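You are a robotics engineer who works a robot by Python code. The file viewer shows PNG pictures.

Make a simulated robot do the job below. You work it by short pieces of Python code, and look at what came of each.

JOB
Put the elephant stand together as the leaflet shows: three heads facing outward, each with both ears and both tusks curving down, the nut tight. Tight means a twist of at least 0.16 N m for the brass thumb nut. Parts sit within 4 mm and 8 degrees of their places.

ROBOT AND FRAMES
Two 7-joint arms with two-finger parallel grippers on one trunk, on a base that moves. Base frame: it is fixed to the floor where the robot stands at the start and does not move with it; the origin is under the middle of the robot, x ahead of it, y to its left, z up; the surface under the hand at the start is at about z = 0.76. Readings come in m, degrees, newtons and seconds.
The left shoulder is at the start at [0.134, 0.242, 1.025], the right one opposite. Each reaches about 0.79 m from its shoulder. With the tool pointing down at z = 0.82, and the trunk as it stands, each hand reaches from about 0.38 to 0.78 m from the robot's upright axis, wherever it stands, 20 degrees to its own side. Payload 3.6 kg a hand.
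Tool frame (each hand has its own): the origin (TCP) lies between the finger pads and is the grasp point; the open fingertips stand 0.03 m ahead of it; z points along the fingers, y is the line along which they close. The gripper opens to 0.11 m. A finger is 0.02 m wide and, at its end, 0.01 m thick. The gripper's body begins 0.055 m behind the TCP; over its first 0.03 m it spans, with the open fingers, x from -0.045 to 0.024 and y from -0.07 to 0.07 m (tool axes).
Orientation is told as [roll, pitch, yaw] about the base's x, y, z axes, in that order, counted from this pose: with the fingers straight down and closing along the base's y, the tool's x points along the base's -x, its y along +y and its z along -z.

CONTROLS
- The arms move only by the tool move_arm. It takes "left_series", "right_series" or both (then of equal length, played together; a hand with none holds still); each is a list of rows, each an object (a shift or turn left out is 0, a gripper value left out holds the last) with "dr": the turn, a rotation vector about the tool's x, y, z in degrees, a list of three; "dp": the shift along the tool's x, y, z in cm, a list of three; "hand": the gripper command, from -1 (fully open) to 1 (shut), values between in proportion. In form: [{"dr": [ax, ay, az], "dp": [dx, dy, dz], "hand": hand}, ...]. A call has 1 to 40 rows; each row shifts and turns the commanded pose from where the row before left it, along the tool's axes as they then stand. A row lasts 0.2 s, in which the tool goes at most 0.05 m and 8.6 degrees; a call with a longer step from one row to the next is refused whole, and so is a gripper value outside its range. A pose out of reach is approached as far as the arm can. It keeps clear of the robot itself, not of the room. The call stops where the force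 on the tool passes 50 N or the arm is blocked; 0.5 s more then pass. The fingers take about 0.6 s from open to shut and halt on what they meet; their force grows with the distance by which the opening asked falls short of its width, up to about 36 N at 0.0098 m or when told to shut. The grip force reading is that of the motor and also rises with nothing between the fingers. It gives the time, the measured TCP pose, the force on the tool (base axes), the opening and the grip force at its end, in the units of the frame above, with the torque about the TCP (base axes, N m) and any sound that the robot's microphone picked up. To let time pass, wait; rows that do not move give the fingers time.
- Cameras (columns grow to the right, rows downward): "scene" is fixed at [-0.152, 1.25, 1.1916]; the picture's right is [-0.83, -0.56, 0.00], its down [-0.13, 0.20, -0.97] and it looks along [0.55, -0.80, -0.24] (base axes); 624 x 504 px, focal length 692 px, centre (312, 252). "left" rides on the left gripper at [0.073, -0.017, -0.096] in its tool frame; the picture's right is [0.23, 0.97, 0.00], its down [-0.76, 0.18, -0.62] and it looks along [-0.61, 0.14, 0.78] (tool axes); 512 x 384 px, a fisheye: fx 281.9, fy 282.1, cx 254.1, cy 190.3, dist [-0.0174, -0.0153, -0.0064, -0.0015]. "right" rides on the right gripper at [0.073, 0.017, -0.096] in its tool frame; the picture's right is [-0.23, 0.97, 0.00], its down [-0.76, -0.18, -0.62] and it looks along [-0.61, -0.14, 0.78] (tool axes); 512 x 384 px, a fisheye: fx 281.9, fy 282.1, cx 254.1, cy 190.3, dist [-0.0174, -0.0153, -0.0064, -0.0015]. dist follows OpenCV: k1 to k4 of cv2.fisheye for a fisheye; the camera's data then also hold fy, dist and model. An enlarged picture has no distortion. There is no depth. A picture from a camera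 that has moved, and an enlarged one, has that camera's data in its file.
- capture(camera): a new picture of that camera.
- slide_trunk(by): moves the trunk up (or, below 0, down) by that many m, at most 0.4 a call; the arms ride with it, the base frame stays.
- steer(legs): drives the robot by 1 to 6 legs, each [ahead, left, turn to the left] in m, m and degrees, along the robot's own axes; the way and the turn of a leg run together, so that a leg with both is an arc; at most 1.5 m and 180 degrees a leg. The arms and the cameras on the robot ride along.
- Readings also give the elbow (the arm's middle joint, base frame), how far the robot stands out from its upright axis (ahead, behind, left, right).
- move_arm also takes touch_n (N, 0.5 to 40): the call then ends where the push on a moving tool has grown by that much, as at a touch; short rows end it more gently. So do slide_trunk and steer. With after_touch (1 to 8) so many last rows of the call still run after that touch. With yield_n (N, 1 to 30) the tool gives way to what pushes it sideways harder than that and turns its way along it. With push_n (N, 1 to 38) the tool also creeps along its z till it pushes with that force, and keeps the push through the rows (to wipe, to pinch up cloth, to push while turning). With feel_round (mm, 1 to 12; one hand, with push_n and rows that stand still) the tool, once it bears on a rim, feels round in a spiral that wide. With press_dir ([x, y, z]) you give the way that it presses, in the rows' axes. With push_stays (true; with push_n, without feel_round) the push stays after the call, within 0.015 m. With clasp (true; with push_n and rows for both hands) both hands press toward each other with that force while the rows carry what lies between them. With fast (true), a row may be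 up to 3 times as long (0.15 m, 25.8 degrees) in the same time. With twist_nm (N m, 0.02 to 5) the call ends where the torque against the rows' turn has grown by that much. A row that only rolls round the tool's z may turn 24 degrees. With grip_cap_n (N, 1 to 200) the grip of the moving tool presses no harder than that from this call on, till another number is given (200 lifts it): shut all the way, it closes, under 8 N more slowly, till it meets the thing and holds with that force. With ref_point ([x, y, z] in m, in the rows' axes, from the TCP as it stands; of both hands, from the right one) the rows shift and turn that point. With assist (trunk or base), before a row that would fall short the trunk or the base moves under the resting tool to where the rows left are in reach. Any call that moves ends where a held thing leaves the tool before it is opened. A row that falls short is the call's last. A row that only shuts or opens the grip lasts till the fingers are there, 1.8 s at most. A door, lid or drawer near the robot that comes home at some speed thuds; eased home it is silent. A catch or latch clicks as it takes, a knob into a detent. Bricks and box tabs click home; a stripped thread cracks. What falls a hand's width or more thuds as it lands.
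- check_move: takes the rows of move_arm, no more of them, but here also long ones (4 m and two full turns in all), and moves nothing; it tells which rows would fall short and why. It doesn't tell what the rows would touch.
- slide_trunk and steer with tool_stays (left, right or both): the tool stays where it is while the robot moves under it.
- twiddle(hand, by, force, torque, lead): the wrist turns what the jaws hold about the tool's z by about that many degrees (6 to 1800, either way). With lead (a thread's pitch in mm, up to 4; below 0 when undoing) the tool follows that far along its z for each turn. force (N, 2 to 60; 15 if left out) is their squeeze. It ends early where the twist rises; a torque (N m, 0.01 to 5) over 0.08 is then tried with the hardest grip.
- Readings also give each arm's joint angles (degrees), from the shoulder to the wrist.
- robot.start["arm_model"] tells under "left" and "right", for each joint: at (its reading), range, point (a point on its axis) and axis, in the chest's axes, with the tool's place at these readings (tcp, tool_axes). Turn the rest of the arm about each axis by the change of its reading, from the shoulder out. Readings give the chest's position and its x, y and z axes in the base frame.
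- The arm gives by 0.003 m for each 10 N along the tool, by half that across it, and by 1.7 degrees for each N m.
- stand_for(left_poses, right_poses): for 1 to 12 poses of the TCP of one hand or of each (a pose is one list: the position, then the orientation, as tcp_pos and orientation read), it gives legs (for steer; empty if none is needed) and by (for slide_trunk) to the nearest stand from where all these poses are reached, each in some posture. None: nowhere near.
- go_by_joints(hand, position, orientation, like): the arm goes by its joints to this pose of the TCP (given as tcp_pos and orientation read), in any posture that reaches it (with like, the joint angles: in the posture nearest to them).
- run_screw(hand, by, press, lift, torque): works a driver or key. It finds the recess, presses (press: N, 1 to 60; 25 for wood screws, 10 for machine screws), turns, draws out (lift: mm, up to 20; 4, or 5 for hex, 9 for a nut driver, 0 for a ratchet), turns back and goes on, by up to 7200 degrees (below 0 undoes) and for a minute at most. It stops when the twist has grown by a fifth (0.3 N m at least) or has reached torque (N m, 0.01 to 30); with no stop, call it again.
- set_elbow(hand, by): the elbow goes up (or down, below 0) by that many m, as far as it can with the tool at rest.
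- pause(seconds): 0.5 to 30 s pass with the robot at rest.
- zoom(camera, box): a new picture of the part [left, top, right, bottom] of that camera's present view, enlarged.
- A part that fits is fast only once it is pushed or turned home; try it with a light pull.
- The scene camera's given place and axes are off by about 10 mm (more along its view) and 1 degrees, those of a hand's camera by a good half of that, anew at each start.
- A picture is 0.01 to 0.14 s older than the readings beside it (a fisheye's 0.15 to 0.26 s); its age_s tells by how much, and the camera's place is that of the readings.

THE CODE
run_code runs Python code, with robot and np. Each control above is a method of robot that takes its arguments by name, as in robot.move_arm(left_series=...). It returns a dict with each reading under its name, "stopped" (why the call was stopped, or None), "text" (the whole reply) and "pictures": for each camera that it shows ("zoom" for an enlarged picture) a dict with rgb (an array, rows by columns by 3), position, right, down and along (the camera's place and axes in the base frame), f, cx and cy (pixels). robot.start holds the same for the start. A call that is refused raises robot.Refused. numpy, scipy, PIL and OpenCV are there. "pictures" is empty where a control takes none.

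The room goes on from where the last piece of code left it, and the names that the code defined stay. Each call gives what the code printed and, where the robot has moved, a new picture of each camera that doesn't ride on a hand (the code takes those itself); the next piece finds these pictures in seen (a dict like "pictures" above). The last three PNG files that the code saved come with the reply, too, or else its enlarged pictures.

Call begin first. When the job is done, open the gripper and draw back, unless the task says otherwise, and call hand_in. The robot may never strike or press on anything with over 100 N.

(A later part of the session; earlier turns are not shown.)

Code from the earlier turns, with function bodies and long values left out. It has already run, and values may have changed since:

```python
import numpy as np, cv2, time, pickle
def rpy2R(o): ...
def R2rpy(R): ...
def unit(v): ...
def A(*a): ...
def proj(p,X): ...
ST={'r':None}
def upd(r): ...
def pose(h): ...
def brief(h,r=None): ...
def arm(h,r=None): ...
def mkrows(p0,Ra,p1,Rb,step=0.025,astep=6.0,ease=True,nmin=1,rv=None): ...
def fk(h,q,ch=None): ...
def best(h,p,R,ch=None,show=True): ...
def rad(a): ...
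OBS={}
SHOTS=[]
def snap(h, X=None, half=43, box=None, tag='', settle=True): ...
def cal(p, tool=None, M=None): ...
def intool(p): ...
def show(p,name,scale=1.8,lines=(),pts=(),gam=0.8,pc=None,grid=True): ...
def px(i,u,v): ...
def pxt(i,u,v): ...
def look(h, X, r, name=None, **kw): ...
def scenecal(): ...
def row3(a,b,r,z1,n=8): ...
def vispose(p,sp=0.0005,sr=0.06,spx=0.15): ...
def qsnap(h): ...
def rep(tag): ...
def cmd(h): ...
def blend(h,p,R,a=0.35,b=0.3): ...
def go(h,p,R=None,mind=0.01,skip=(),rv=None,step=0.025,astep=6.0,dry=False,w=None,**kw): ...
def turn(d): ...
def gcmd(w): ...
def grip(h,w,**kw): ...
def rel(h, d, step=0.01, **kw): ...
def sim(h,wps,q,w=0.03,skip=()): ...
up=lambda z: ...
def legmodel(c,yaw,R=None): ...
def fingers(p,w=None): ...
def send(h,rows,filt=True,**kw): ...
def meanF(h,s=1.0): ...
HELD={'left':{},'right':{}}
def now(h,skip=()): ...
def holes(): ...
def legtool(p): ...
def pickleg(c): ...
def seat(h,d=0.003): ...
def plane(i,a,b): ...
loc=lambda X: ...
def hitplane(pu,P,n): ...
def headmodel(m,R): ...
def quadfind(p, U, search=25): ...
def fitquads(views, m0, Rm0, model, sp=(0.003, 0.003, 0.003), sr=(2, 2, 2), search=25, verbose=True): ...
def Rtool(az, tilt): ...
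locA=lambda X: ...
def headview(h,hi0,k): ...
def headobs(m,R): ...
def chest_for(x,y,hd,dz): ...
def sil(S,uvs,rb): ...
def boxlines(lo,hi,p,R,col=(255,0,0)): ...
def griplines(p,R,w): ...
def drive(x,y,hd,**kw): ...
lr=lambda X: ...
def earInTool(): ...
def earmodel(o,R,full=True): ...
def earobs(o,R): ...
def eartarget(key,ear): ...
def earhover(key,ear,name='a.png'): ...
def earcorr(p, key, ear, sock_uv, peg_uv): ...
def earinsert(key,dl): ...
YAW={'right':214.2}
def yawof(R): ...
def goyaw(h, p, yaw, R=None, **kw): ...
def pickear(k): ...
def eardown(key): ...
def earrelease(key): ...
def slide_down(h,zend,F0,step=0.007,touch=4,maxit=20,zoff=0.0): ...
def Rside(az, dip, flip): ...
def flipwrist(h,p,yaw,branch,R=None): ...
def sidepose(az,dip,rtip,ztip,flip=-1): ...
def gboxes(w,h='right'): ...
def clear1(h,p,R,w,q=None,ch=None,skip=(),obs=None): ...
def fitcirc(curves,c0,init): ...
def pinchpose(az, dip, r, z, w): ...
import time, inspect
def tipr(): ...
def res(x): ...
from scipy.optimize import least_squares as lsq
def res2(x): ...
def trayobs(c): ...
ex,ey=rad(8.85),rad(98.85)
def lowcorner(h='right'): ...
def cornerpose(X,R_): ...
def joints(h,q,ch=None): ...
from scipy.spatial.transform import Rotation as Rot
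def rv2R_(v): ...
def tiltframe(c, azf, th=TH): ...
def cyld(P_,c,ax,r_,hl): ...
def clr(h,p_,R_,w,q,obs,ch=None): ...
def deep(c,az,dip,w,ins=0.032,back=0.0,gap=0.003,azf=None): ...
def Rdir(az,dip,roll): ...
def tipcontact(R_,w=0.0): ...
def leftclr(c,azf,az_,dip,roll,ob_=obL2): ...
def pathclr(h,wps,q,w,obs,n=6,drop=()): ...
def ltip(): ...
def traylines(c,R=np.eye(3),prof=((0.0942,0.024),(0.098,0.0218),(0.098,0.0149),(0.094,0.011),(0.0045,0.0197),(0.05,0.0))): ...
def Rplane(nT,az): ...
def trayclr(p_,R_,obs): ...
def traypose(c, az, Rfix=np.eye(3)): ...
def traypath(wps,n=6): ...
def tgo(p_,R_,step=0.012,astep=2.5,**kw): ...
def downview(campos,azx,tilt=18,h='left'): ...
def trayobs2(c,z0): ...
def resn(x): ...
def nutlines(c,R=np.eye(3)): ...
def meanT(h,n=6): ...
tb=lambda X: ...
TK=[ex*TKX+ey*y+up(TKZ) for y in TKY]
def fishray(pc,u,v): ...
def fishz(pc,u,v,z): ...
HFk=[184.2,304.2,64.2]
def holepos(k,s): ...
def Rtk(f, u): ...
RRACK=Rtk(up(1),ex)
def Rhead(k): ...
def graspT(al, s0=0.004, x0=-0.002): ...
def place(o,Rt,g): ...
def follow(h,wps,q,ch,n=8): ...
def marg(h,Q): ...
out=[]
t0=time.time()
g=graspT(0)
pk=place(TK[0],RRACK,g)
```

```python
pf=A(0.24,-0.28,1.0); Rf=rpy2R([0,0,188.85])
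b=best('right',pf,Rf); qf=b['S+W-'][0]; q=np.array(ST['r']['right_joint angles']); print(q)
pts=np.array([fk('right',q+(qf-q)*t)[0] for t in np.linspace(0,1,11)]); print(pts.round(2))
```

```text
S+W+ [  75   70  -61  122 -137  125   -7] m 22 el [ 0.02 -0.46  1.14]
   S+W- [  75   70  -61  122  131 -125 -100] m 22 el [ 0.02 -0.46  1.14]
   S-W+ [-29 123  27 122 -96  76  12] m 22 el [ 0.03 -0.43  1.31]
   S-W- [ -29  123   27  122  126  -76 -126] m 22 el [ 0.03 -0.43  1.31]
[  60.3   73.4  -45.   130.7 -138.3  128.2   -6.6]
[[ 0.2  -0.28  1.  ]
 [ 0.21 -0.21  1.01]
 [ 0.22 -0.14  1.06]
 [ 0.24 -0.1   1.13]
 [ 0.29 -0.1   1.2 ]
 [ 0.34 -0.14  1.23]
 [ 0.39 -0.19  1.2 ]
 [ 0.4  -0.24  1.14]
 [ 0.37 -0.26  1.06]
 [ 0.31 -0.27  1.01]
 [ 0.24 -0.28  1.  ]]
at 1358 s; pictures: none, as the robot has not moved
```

```python
r=robot.go_by_joints(hand='right',position=[float(a) for a in pf],orientation=[0.0,0.0,188.85-360],like=[float(a) for a in qf]); upd(r); brief('right'); arm('right')
grip('right',0.028,grip_cap_n=200)
OBS['rack']=np.array([ex*a+ey*b+up(z) for a in (0.396,0.41,0.424) for b in np.arange(-0.433,-0.121,0.008) for z in (0.77,0.7826)])
OBS.pop('tusks',None)
TCL=np.array([[0,0,0],[-0.0003,0,-0.006],[-0.0012,0,-0.012],[-0.0042,0,-0.019],[-0.0095,0,-0.0265],[-0.0162,0,-0.033],[-0.0235,0,-0.038],[-0.031,0,-0.0412]])
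TRD=np.array([0.00665,0.00665,0.0065,0.0062,0.0055,0.0045,0.0033,0.002])
def tuskrings(o,Rt,peg=0.015):
    out=[]; t=np.radians(np.arange(0,361,15))
    for i,(c,r_) in enumerate(zip(TCL,TRD)):
        d=unit(TCL[min(i+1,7)]-TCL[max(i-1,0)]) if i else A(0,0,-1); n=np.cross(A(0,1,0),d)
        out.append(o+(c+r_*(np.outer(np.cos(t),n)+np.outer(np.sin(t),A(0,1,0))))@Rt.T)
    return out
def tuskobs(o,Rt): return np.vstack([a[::2] for a in tuskrings(o,Rt)])
for i in range(6): OBS['tk%d'%i]=tuskobs(TK[i],RRACK)
print(RRACK.round(2), pk[0], R2rpy(pk[1]))
r=go('right',pk[0]+up(0.07),pk[1]); brief('right'); arm('right')
p=look('right',TK[0]+up(0.02),0.035); show(p,'a.png',lines=tuskrings(TK[0],RRACK))
```

```text
right pos [ 0.2397 -0.2791  1.0005] rpy [0.0, 0.1, -171.0] F [0.4, 0.3, -0.4] T [0.03, -0.01, 0.01] w 0.02 g 0.0 stop None
right q [74.3, 69.2, -60.2, 122.2, 130.0, -124.6, -99.8] elbow [0.0176, -0.4622, 1.141] chest [-0.0834, 0.0732, 1.186]
[[ 0.99  0.15 -0.  ]
 [ 0.15 -0.99 -0.  ]
 [ 0.    0.   -1.  ]] [ 0.4267 -0.0874  0.8176] [   0.      0.   -171.15]
right pos [ 0.4274 -0.0885  0.8866] rpy [-0.1, -0.2, -171.0] F [-0.5, 0.2, 0.4] T [-0.02, -0.04, 0.03] w 0.0282 g 0.0 stop None
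right q [73.5, 16.7, -65.9, 68.8, 101.4, -117.6, -108.6] elbow [0.1894, -0.2592, 1.0651] chest [-0.0834, 0.0732, 1.1861]
at 1368 s; pictures: scene, a.png
```

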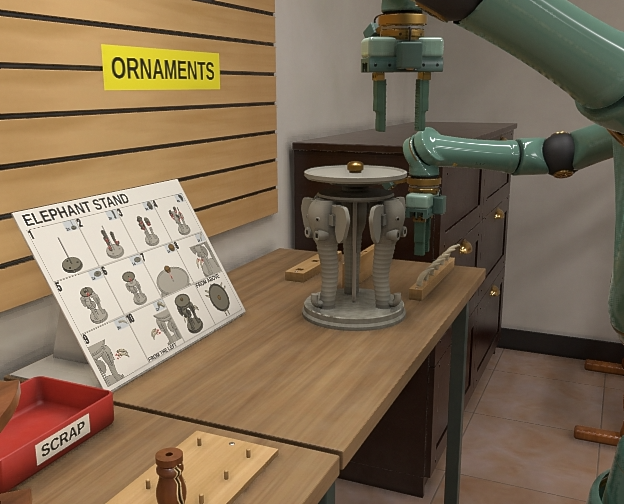

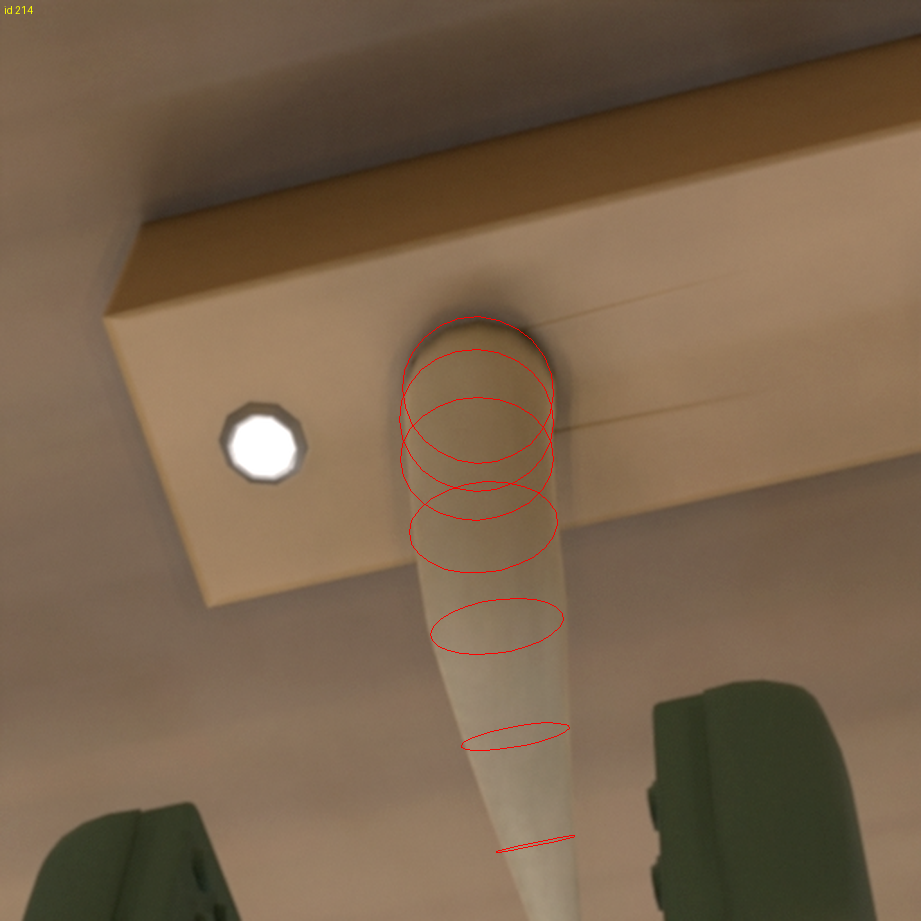

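```python
r=go('right',pk[0],pk[1],step=0.01,skip=('tk0','rack','wrist2'),touch_n=4); brief('right')
def tuskInTool(g): return -g[1].T@g[0],g[1].T
oT,RT=tuskInTool(g); print(oT)
pr,Rr=pose('right'); p=look('right',pr+Rr@(oT+A(0,0,-0.005)),0.025); show(p,'a.png',pc=intool(p),lines=tuskrings(oT,RT))
```

```text
right pos [ 0.4271 -0.0873  0.8177] rpy [-0.1, -0.1, -171.0] F [-0.2, 0.4, -1.0] T [-0.01, -0.01, 0.0] w 0.0282 g 0.0 stop None
[0.002 0.    0.035]
at 1372 s; pictures: scene, a.png
```

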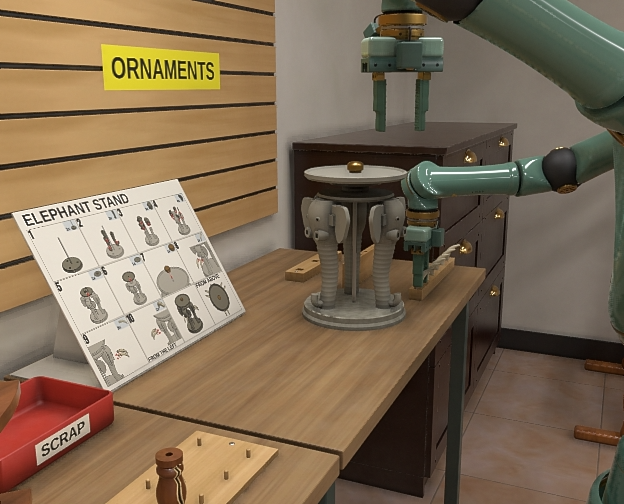

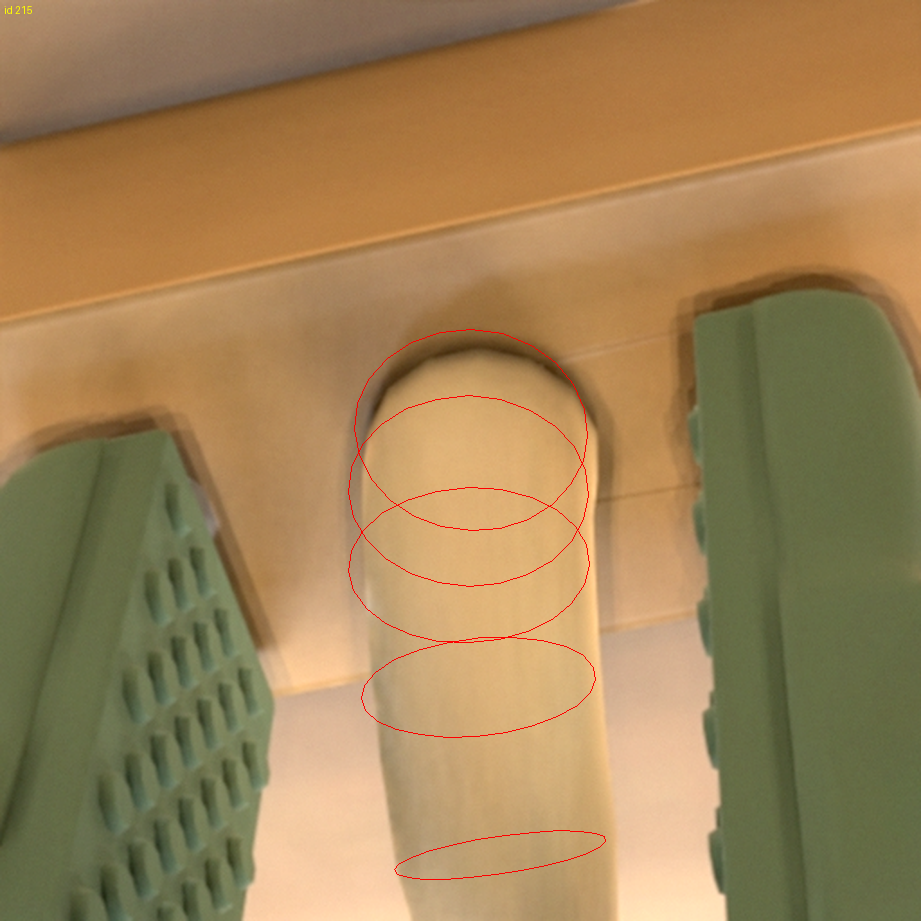

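```python
r=robot.move_arm(right_series=[{'dp':[0,0.04,0]}]); upd(r)
grip('right',0.017)
r=robot.move_arm(right_series=[{'hand':gcmd(0.012)},{'hand':1.0},{},{}],grip_cap_n=200); upd(r); brief('right')
OBS.pop('tk0')
r=rel('right',up(0.035),step=0.003,touch_n=12,filt=False); brief('right')
pr,Rr=pose('right'); p=look('right',pr+Rr@(oT+A(0,0,0.002)),0.022); show(p,'a.png',pc=intool(p),lines=tuskrings(oT,RT)[:2])
uv=proj(cal(seen['scene']) if False else SHOTS[212],pr+Rr@oT)
pz=snap('scene',pr+Rr@(oT+A(-0.008,0,-0.012)),half=26); show(pz,'b.png',scale=1.8,lines=tuskrings(pr+Rr@oT,Rr@RT))
```

```text
right pos [ 0.4262 -0.0871  0.8176] rpy [-0.1, -0.2, -171.1] F [0.0, -0.4, -0.4] T [-0.04, -0.02, 0.01] w 0.0118 g 35.6 stop None
right pos [ 0.4276 -0.0878  0.8522] rpy [-0.1, -0.2, -171.1] F [0.1, -1.1, -0.1] T [0.01, 0.0, -0.03] w 0.0118 g 35.3 stop None
at 1379 s; pictures: scene, a.png, b.png
```

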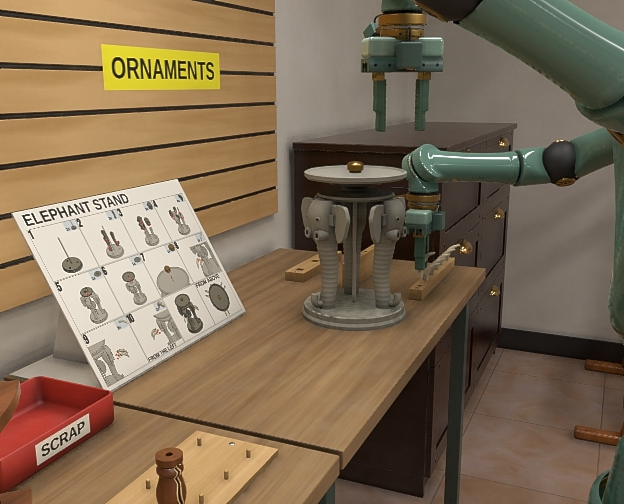

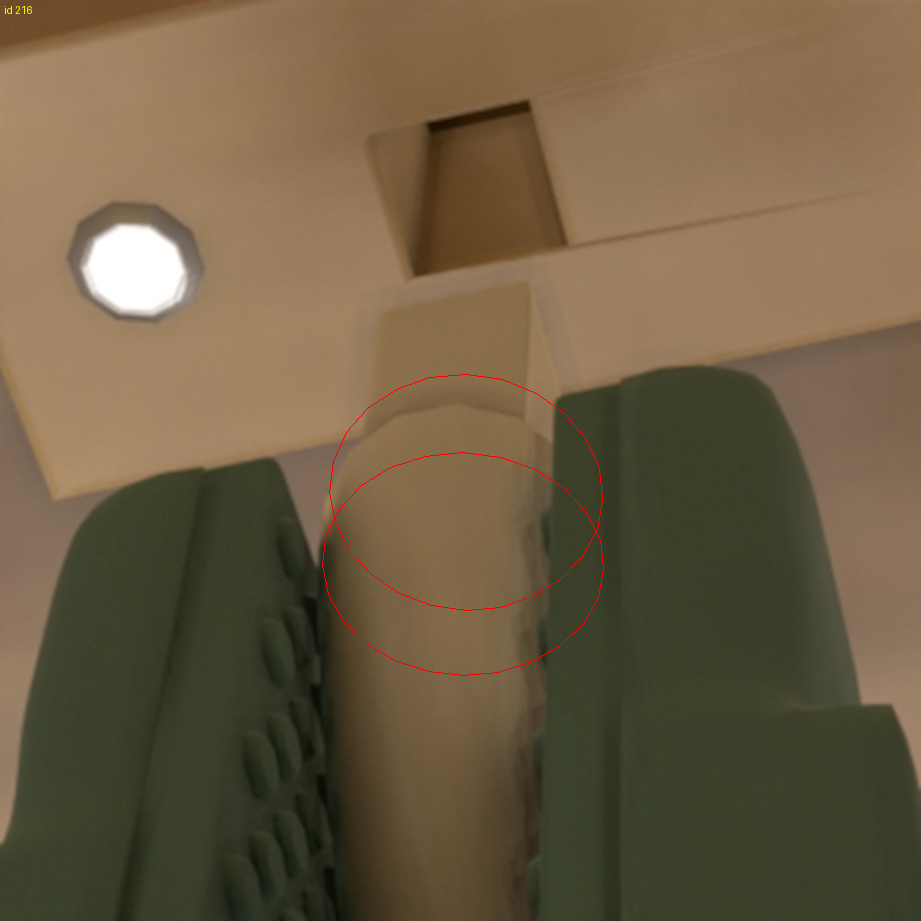

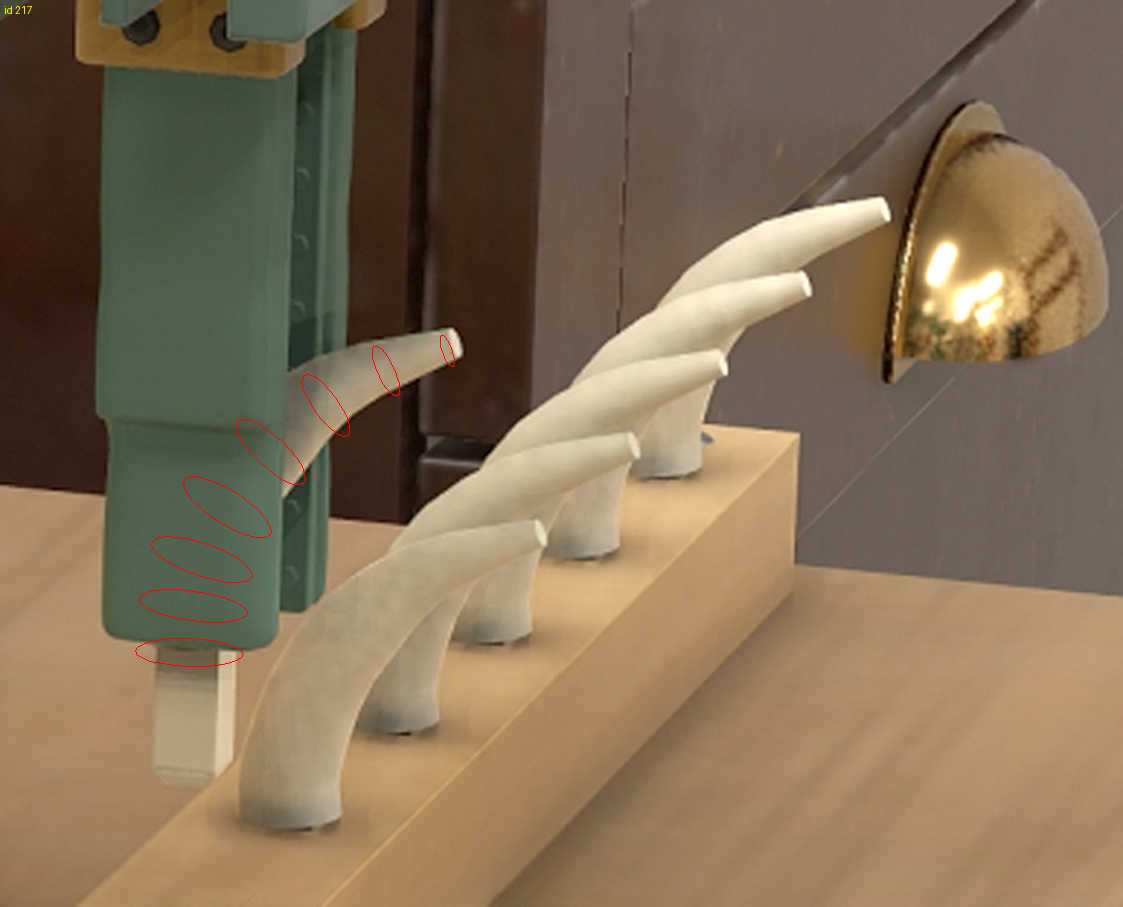

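```python
pr,Rr=pose('right')
def tl(X): return (Rr.T@(X-pr)).round(4)
# hand camera: chamfer-start corners of the +x face lie at y=-0.004,+0.004
for (u,v),y in (((378,313),-0.004),((529,281),0.004)):
    print('A',[hitplane(pxt(216,u,v),A(x,0,0),A(1,0,0)).round(4) for x in (0.004,0.005,0.006)])
for (u,v) in ((525,417),(368,425),(458,404)):
    print('B',[hitplane(pxt(216,u,v),A(x,0,0),A(1,0,0)).round(4) for x in (0.005,0.0077)])
# scene camera: the -y face
for (u,v) in ((156,652),(154,768),(219,652),(217,775),(163,781),(208,786)):
    print('S',tl(hitplane(px(217,u,v),pr+Rr@A(0,-0.004,0),Rr[:,1])))
# finger outer face corners for reference (y=-0.0159)
for (u,v) in ((103,630),(265,642),(104,500),(265,500)):
    print('F',tl(hitplane(px(217,u,v),pr+Rr@A(0,-0.0159,0),Rr[:,1])))
print('tip',tl(hitplane(px(217,455,343),pr,Rr[:,1])))
```

```text
A [array([ 0.004 , -0.0049,  0.052 ]), array([ 0.005 , -0.0045,  0.05  ]), array([ 0.006 , -0.0041,  0.048 ])]
A [array([0.004 , 0.0033, 0.052 ]), array([0.005 , 0.0036, 0.05  ]), array([0.006 , 0.0039, 0.048 ])]
B [array([0.005 , 0.0037, 0.036 ]), array([0.0077, 0.0045, 0.0311])]
B [array([ 0.005 , -0.0043,  0.0384]), array([ 0.0077, -0.0032,  0.0335])]
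B [array([0.005 , 0.0002, 0.0387]), array([0.0077, 0.0012, 0.0337])]
S [ 0.0052 -0.004   0.0341]
S [ 0.0051 -0.004   0.049 ]
S [-0.0027 -0.004   0.0333]
S [-0.0029 -0.004   0.049 ]
S [ 0.0039 -0.004   0.0505]
S [-0.0018 -0.004   0.0506]
F [ 0.0088 -0.0159  0.0288]
F [-0.0115 -0.0159  0.0282]
F [ 0.0091 -0.0159  0.0123]
F [-0.011  -0.0159  0.0104]
tip [-0.0299  0.     -0.0074]
at 1379 s; pictures: none, as the robot has not moved
```

```python
oT=A(0.002,0,0.0338); PEG=0.0165
def inspose(k,s,gap,oT=oT,RT=np.eye(3)):
    # gap: root face to the boss's face
    R_=Rhead(k)@RT.T; return holepos(k,s)+rad(HFk[k])*gap-R_@oT,R_
HELD['right']={'tuskh':((-0.032,-0.007,-0.012),(0.009,0.007,0.0505))}
pre=inspose(0,1,PEG+0.03); print(pre[0],R2rpy(pre[1]))
pr,Rr=pose('right')
Rmid=rv2R_(Rot.from_matrix(pre[1]@Rr.T).as_rotvec()*0.55)@Rr
wp=[(pr+up(0.05),Rr),(A(0.32,-0.04,0.93),Rmid),pre]
qR=np.array(ST['r']['right_joint angles']); obA={k:v for k,v in OBS.items() if k not in ('leaflet','easel','wall','cabinet')}
pathclr('right',wp,qR,0.012,obA)
rows=[]; p_,R_=cmd('right')
for p2,R2 in wp: rows+=mkrows(p_,R_,p2,R2,step=0.04,astep=8); p_,R_=p2,R2
print(len(rows)); print(robot.check_move(right_series=rows)['text'][:600])
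```

```text
solution.py:74: UserWarning: Gimbal lock detected. Setting third angle to zero since it is not possible to uniquely determine all angles.
[0.3156 0.0592 0.9322] [175.8  90.    0. ]
[ 0.428 -0.088  0.902] (0.0263, 'E1-1', 'body', np.float64(0.17)) [  75.   17.  -66.   69.  104. -119. -107.]
[ 0.32 -0.04  0.93] (0.0262, 'E01', 'body', np.float64(0.17)) [  58.   33.  -76.  129.   44. -108.  -74.]
[0.316 0.059 0.932] (0.047, 'H0', 'f-', np.float64(0.83)) [  60.   14. -104.  110.   -5. -116.  -45.]
19
every row is in reach
at 1379 s; pictures: scene
```

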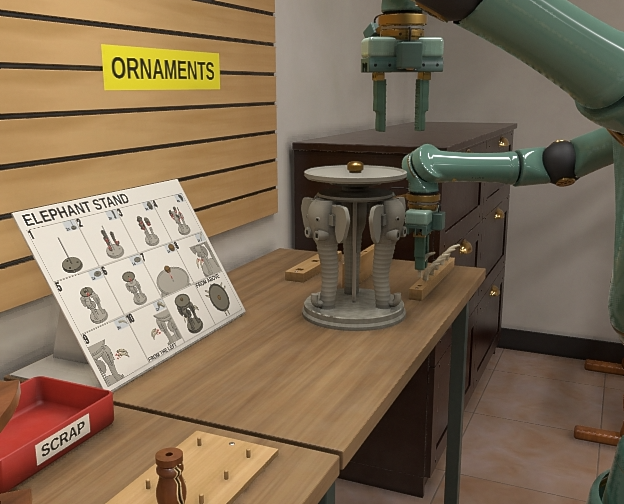

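```python
import warnings; warnings.filterwarnings('ignore')
for p2,R2 in wp: r=go('right',p2,R2,skip=('wrist2',))
brief('right'); arm('right')
pr,Rr=pose('right'); print(np.degrees(Rot.from_matrix(Rr@pre[1].T).as_rotvec()), pr-pre[0])
def holequad(k,s,a=0.0042):
    c=holepos(k,s); t=rad(HFk[k]+90); return np.array([c+t*i*a+up(j*a) for i,j in ((1,1),(-1,1),(-1,-1),(1,-1),(1,1))])
def peglines(o,Rt,a=0.004):
    return [o+np.array([[i*a,j*a,z] for i,j in ((1,1),(-1,1),(-1,-1),(1,-1),(1,1))])@Rt.T for z in (0.0,PEG-0.0017)]
p=look('right',holepos(0,1)*0.5+holepos(0,-1)*0.5,0.035); show(p,'a.png',lines=[holequad(0,1),holequad(0,-1)]+peglines(pr+Rr@oT,Rr))
pz=snap('scene',holepos(0,1)+rad(184.2)*0.02,half=30); show(pz,'b.png',scale=1.8,lines=[holequad(0,1),holequad(0,-1)]+peglines(pr+Rr@oT,Rr))
```

```text
right pos [0.3177 0.0574 0.9322] rpy [148.6, 89.9, -27.5] F [0.1, -0.8, -0.2] T [-0.01, -0.02, 0.04] w 0.0118 g 35.2 stop None
right q [49.8, 15.9, -93.5, 110.5, -16.9, -104.8, -58.3] elbow [0.1132, -0.2457, 0.948] chest [-0.0827, 0.0729, 1.1835]
[-0.0459 -0.0888 -0.3   ] [ 0.0021 -0.0018 -0.    ]
at 1386 s; pictures: scene, a.png, b.png
```

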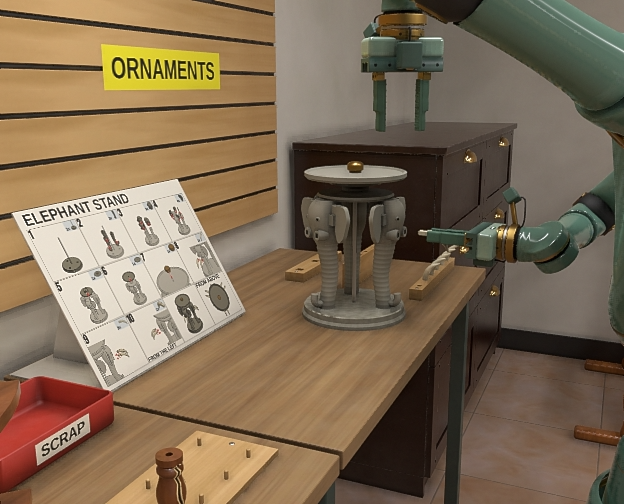

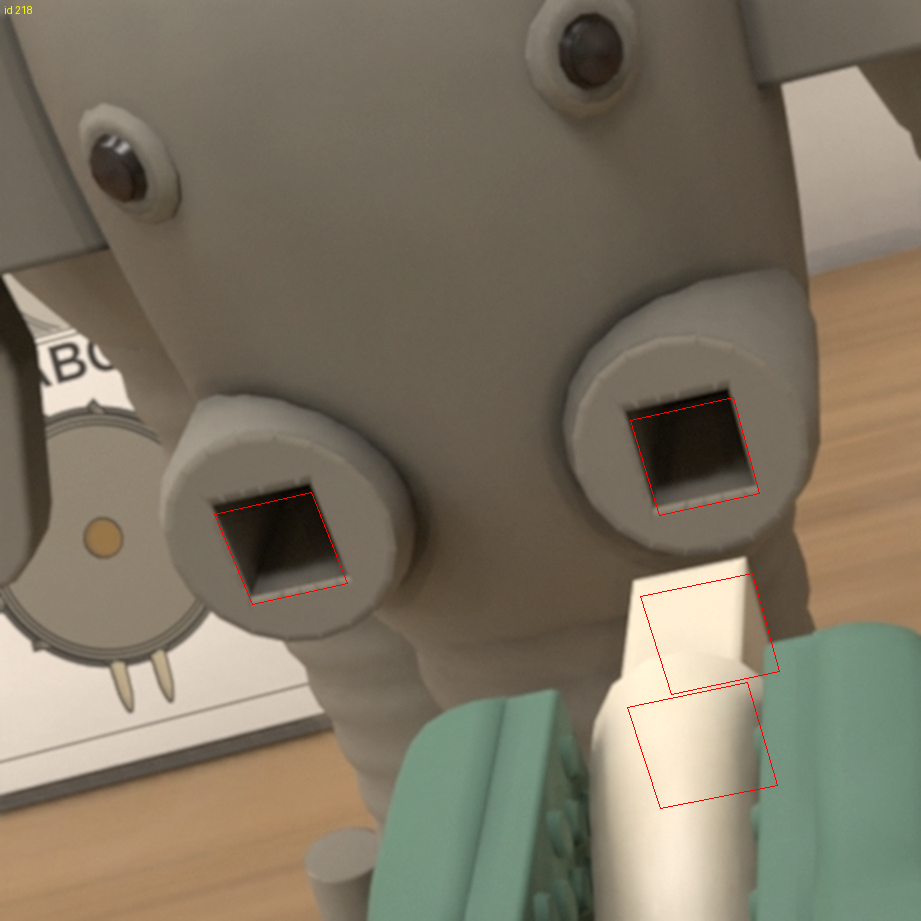

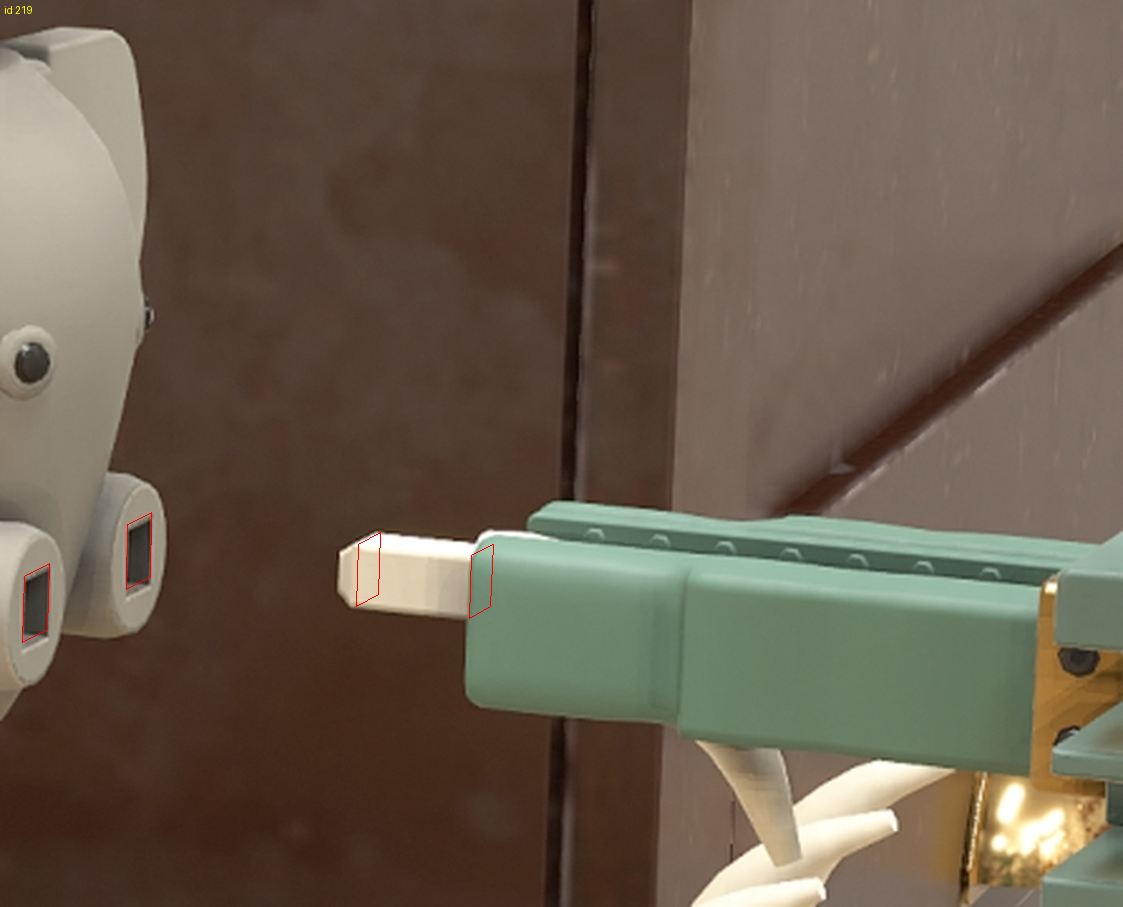

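```python
r=go('right',*inspose(0,1,PEG+0.004),step=0.006,skip=('H0','wrist2'),touch_n=4); brief('right')
def tuskview(h,k,s,scene=True,rad_=0.03):
    p=look(h,holepos(k,s)*0.7+holepos(k,-s)*0.3,rad_); pt=intool(p)
    tp,tR=p['tp'],p['tR']
    show(p,'a.png',pc=pt,lines=[(holequad(k,1)-tp)@tR,(holequad(k,-1)-tp)@tR]+peglines(oT,np.eye(3))[1:])
    print('hole in tool (model)',((holepos(k,s)-tp)@tR).round(4),'peg',oT)
    if scene:
        pz=snap('scene',holepos(k,s)+rad(HFk[k])*0.008,half=16); show(pz,'b.png',scale=1.8,lines=[holequad(k,s)]+peglines(tp+tR@oT,tR))
    return p
p=tuskview('right',0,1)
```

```text
right pos [0.3428 0.0606 0.9317] rpy [151.7, 89.8, -24.1] F [0.0, -0.4, 0.0] T [0.01, 0.03, 0.05] w 0.0118 g 35.8 stop None
hole in tool (model) [ 0.0021 -0.0009  0.0533] peg [0.002  0.     0.0338]
at 1388 s; pictures: scene, a.png, b.png
```

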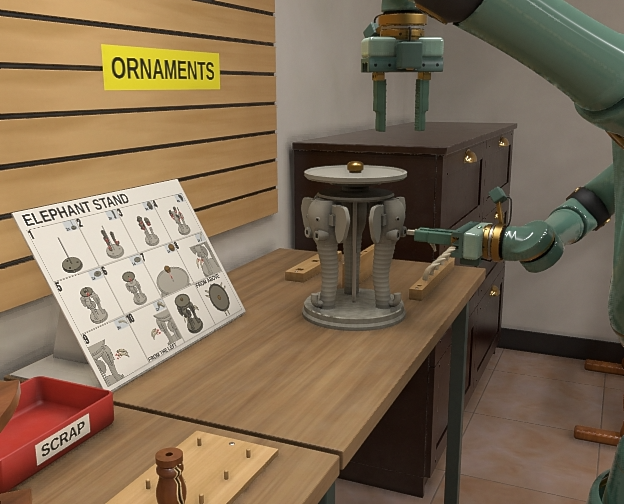

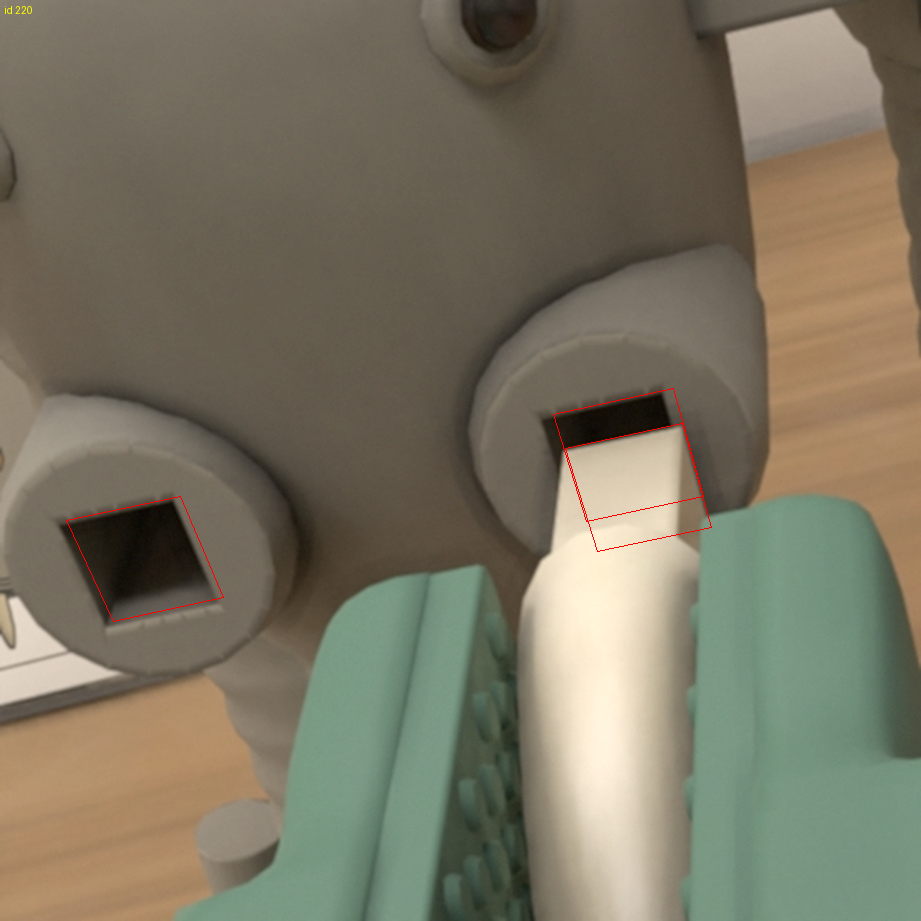

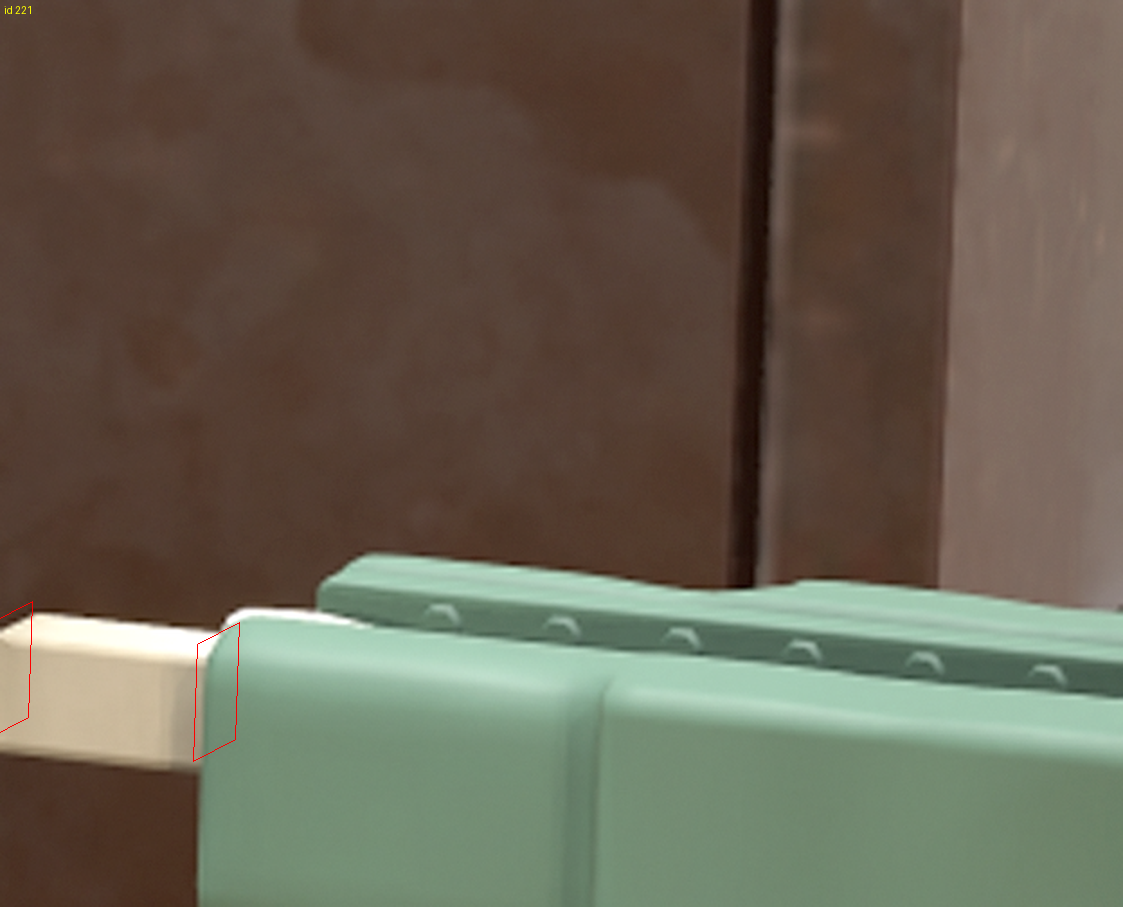

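```python
S212=SHOTS[212]
def scenebox(X,hw=16):
    # box in the scene camera's native pixels, from the calibrated pose
    d=X-S212['position']; z=d@S212['along']; f=S212['f']; sc=f/692.0
    u=692*(d@S212['right'])/z+312; v=692*(d@S212['down'])/z+252
    return [int(round(u-hw*1.238)),int(round(v-hw)),int(round(u+hw*1.238)),int(round(v+hw))]
def tuskview(h,k,s,scene=True,rad_=0.03):
    p=look(h,holepos(k,s)*0.7+holepos(k,-s)*0.3,rad_); pt=intool(p)
    tp,tR=p['tp'],p['tR']
    show(p,'a.png',pc=pt,lines=[(holequad(k,1)-tp)@tR,(holequad(k,-1)-tp)@tR]+peglines(oT,np.eye(3))[1:])
    print('hole in tool (model)',((holepos(k,s)-tp)@tR).round(4),'peg',oT)
    if scene:
        pz=snap('scene',box=scenebox(holepos(k,s)+rad(HFk[k])*0.008)); show(pz,'b.png',scale=1.8,lines=[holequad(k,s)]+peglines(tp+tR@oT,tR)[1:])
    return p
def nudge(h,dx=0,dy=0,dz=0,**kw):
    r=robot.move_arm(**{h+'_series':[{'dp':[dx/10,dy/10,dz/10]},{}]},**kw); upd(r); return r
nudge('right',0,-1.4,0)
p=tuskview('right',0,1)
```

```text
hole in tool (model) [0.0036 0.0001 0.0522] peg [0.002  0.     0.0338]
at 1390 s; pictures: scene, a.png, b.png
```

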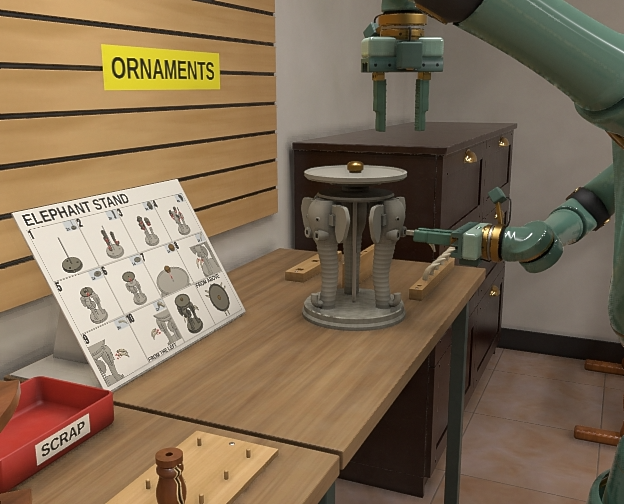

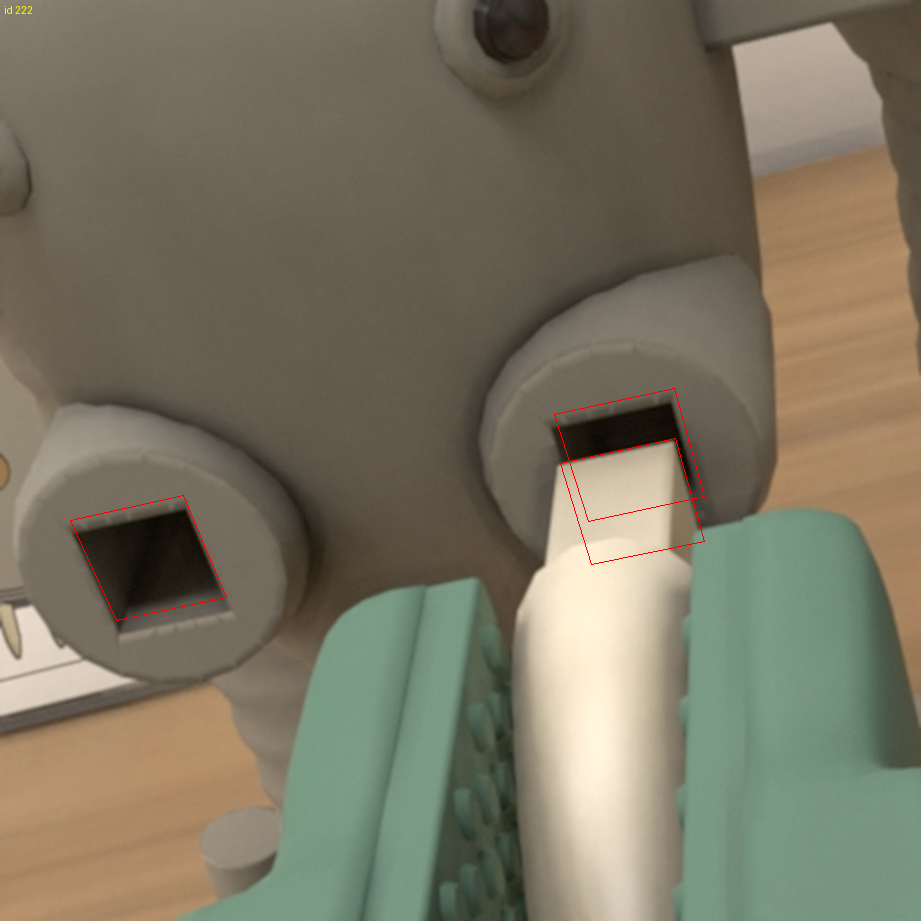

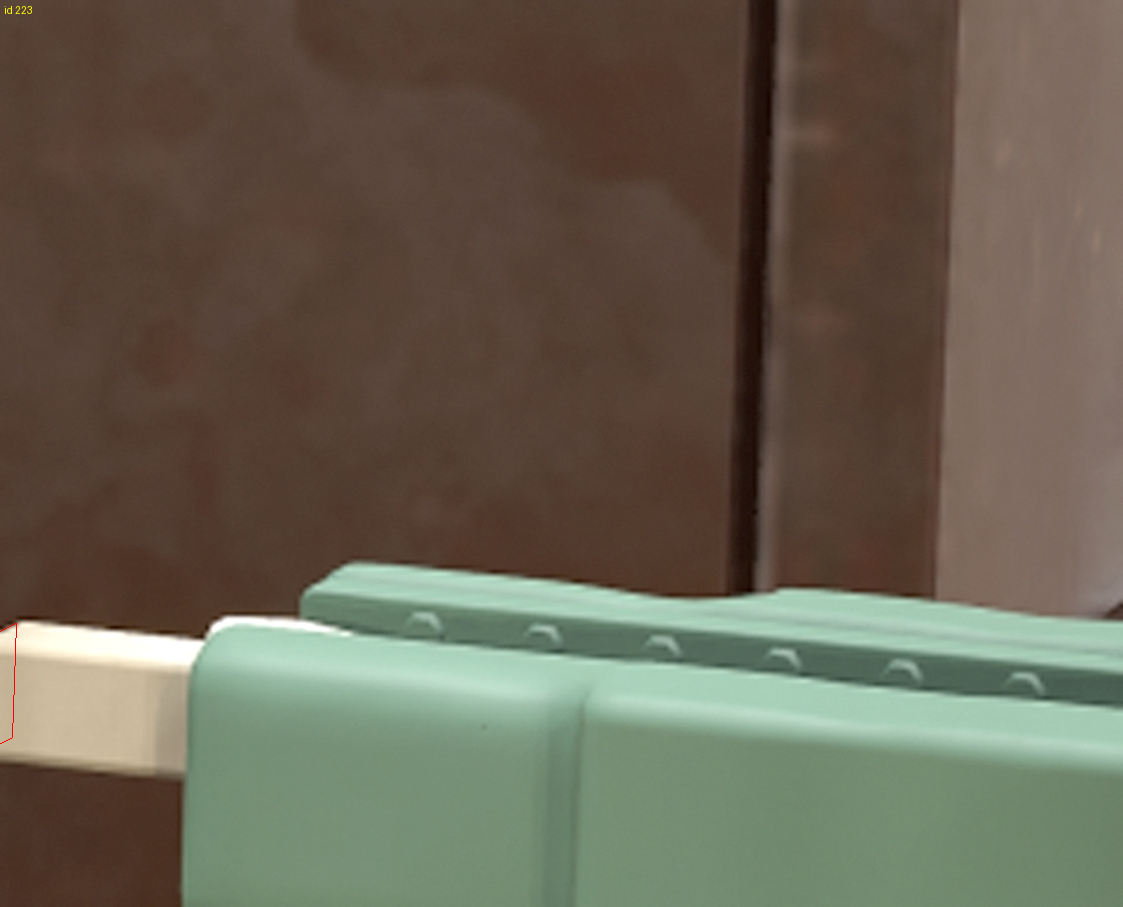

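```python
S212=cal(SHOTS[212])
def fitholes(i,k,s,pts):
    # pts: {(side,iy,ix):(u,v)}; side 0 target, 1 other; iy=+1 tool +y; ix=+1 top
    p=SHOTS[i]; pt=intool(p); Rh=p['tR'].T@Rhead(k); oth=p['tR'].T@(holepos(k,-s)-holepos(k,s))
    x0=(holepos(k,s)-p['tp'])@p['tR']
    def res(x):
        o=[]
        for (sd,iy,ix),uv in pts.items():
            X=x+oth*sd+Rh@A(ix*0.0042,iy*0.0042,0.0004); o+=list(np.ravel(proj(pt,X))*1.8-np.array(uv))
        return np.r_[o,(x[2]-x0[2])*1000*3]
    s_=lsq(res,x0,x_scale=0.001); print('hole in tool',s_.x.round(4),'res',s_.fun.round(0)); return s_.x
x=fitholes(222,0,1,{(0,-1,1):(555,427),(0,1,1):(673,403),(1,-1,1):(75,533),(1,1,1):(186,509),(1,1,-1):(226,607),(1,-1,-1):(118,631)})
pr,Rr=pose('right')
pz=snap('scene',box=scenebox(holepos(0,1)+rad(HFk[0])*0.008)); show(pz,'b.png',scale=1.8,lines=[holequad(0,1)]+peglines(pr+Rr@oT,Rr)[1:])
```

```text
hole in tool [ 0.0024 -0.0003  0.0525] res [-1.  1.  0. -1. -2. -1. -1. -1.  2.  2.  1.  1.  1.]
at 1390 s; pictures: scene, b.png
```

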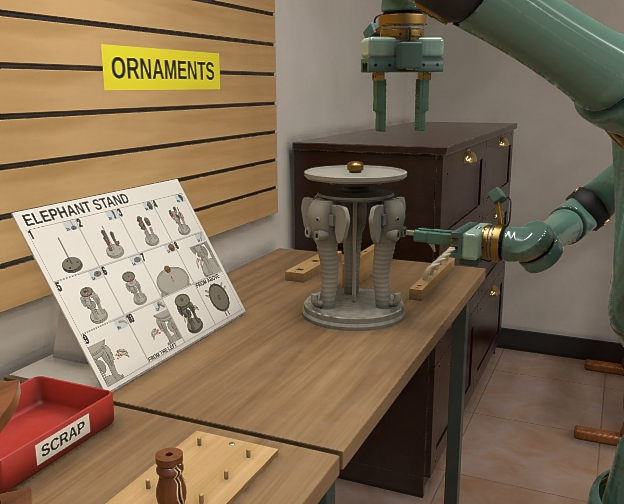

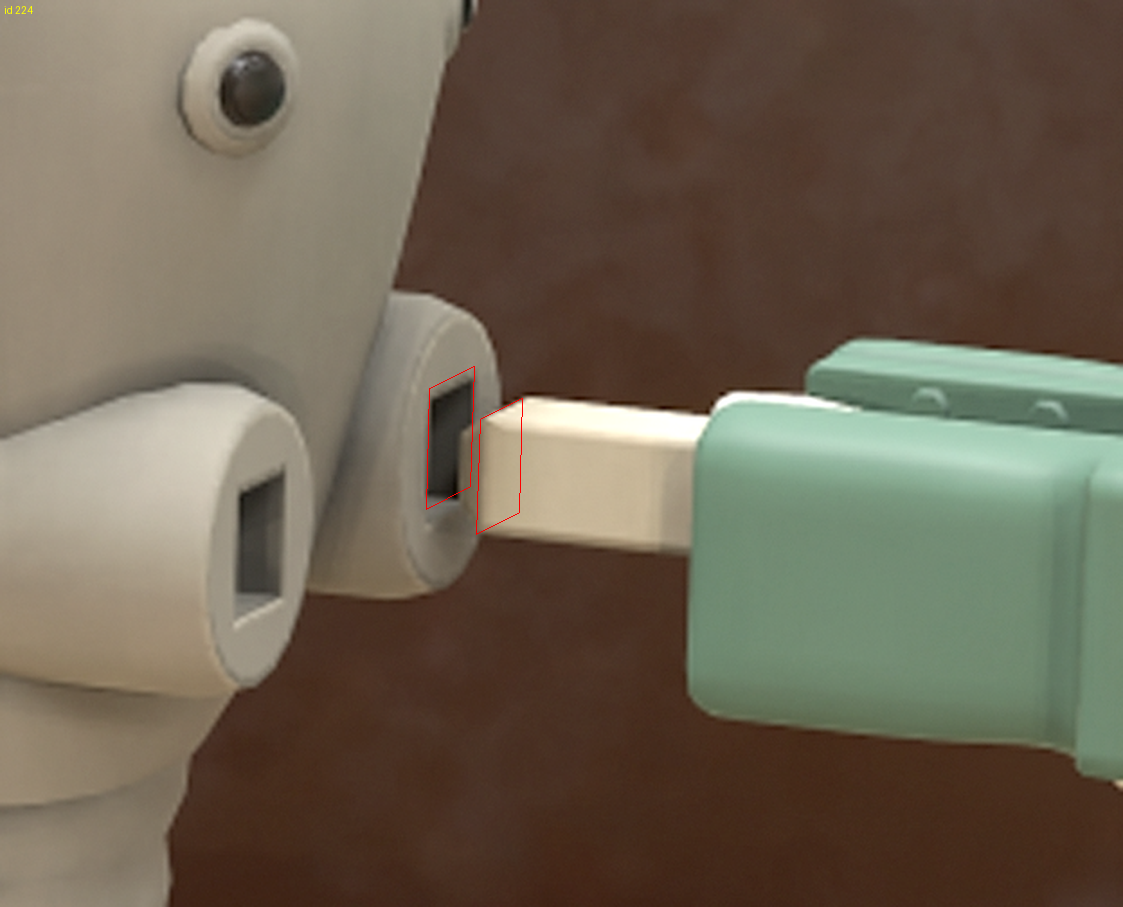

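```python
nudge('right',0.9,-0.3,0)
FR2=meanF('right',1)
def toolF(h,F0,s=0.6): return (pose(h)[1].T@(meanF(h,s)-F0)).round(1)
def push(h,d,touch,F0,step=0.7):
    n=max(1,int(np.ceil(abs(d)/step))); r=robot.move_arm(**{h+'_series':[{'dp':[0,0,d/n/10]}]*n},touch_n=touch); upd(r); return r
def depth(h,k,s):
    p_,R_=pose(h); return round(float((p_+R_@oT-holepos(k,s))@rad(HFk[k]))*1000,1)
for i in range(3):
    r=push('right',3,3.5,FR2); f=toolF('right',FR2); print(r['stopped'] is not None,'gap',depth('right',0,1),f,r.get('sound'))
    if r['stopped']: break
pr,Rr=pose('right')
pz=snap('scene',box=scenebox(holepos(0,1)+rad(HFk[0])*0.008)); show(pz,'b.png',scale=1.8)
p=look('right',holepos(0,1),0.02); show(p,'a.png',grid=False)
```

```text
False gap 17.5 [ 0.2 -0.5 -0.1] None
True gap 15.7 [-0.7 -0.7 -0.3] None
at 1397 s; pictures: scene, b.png, a.png
```

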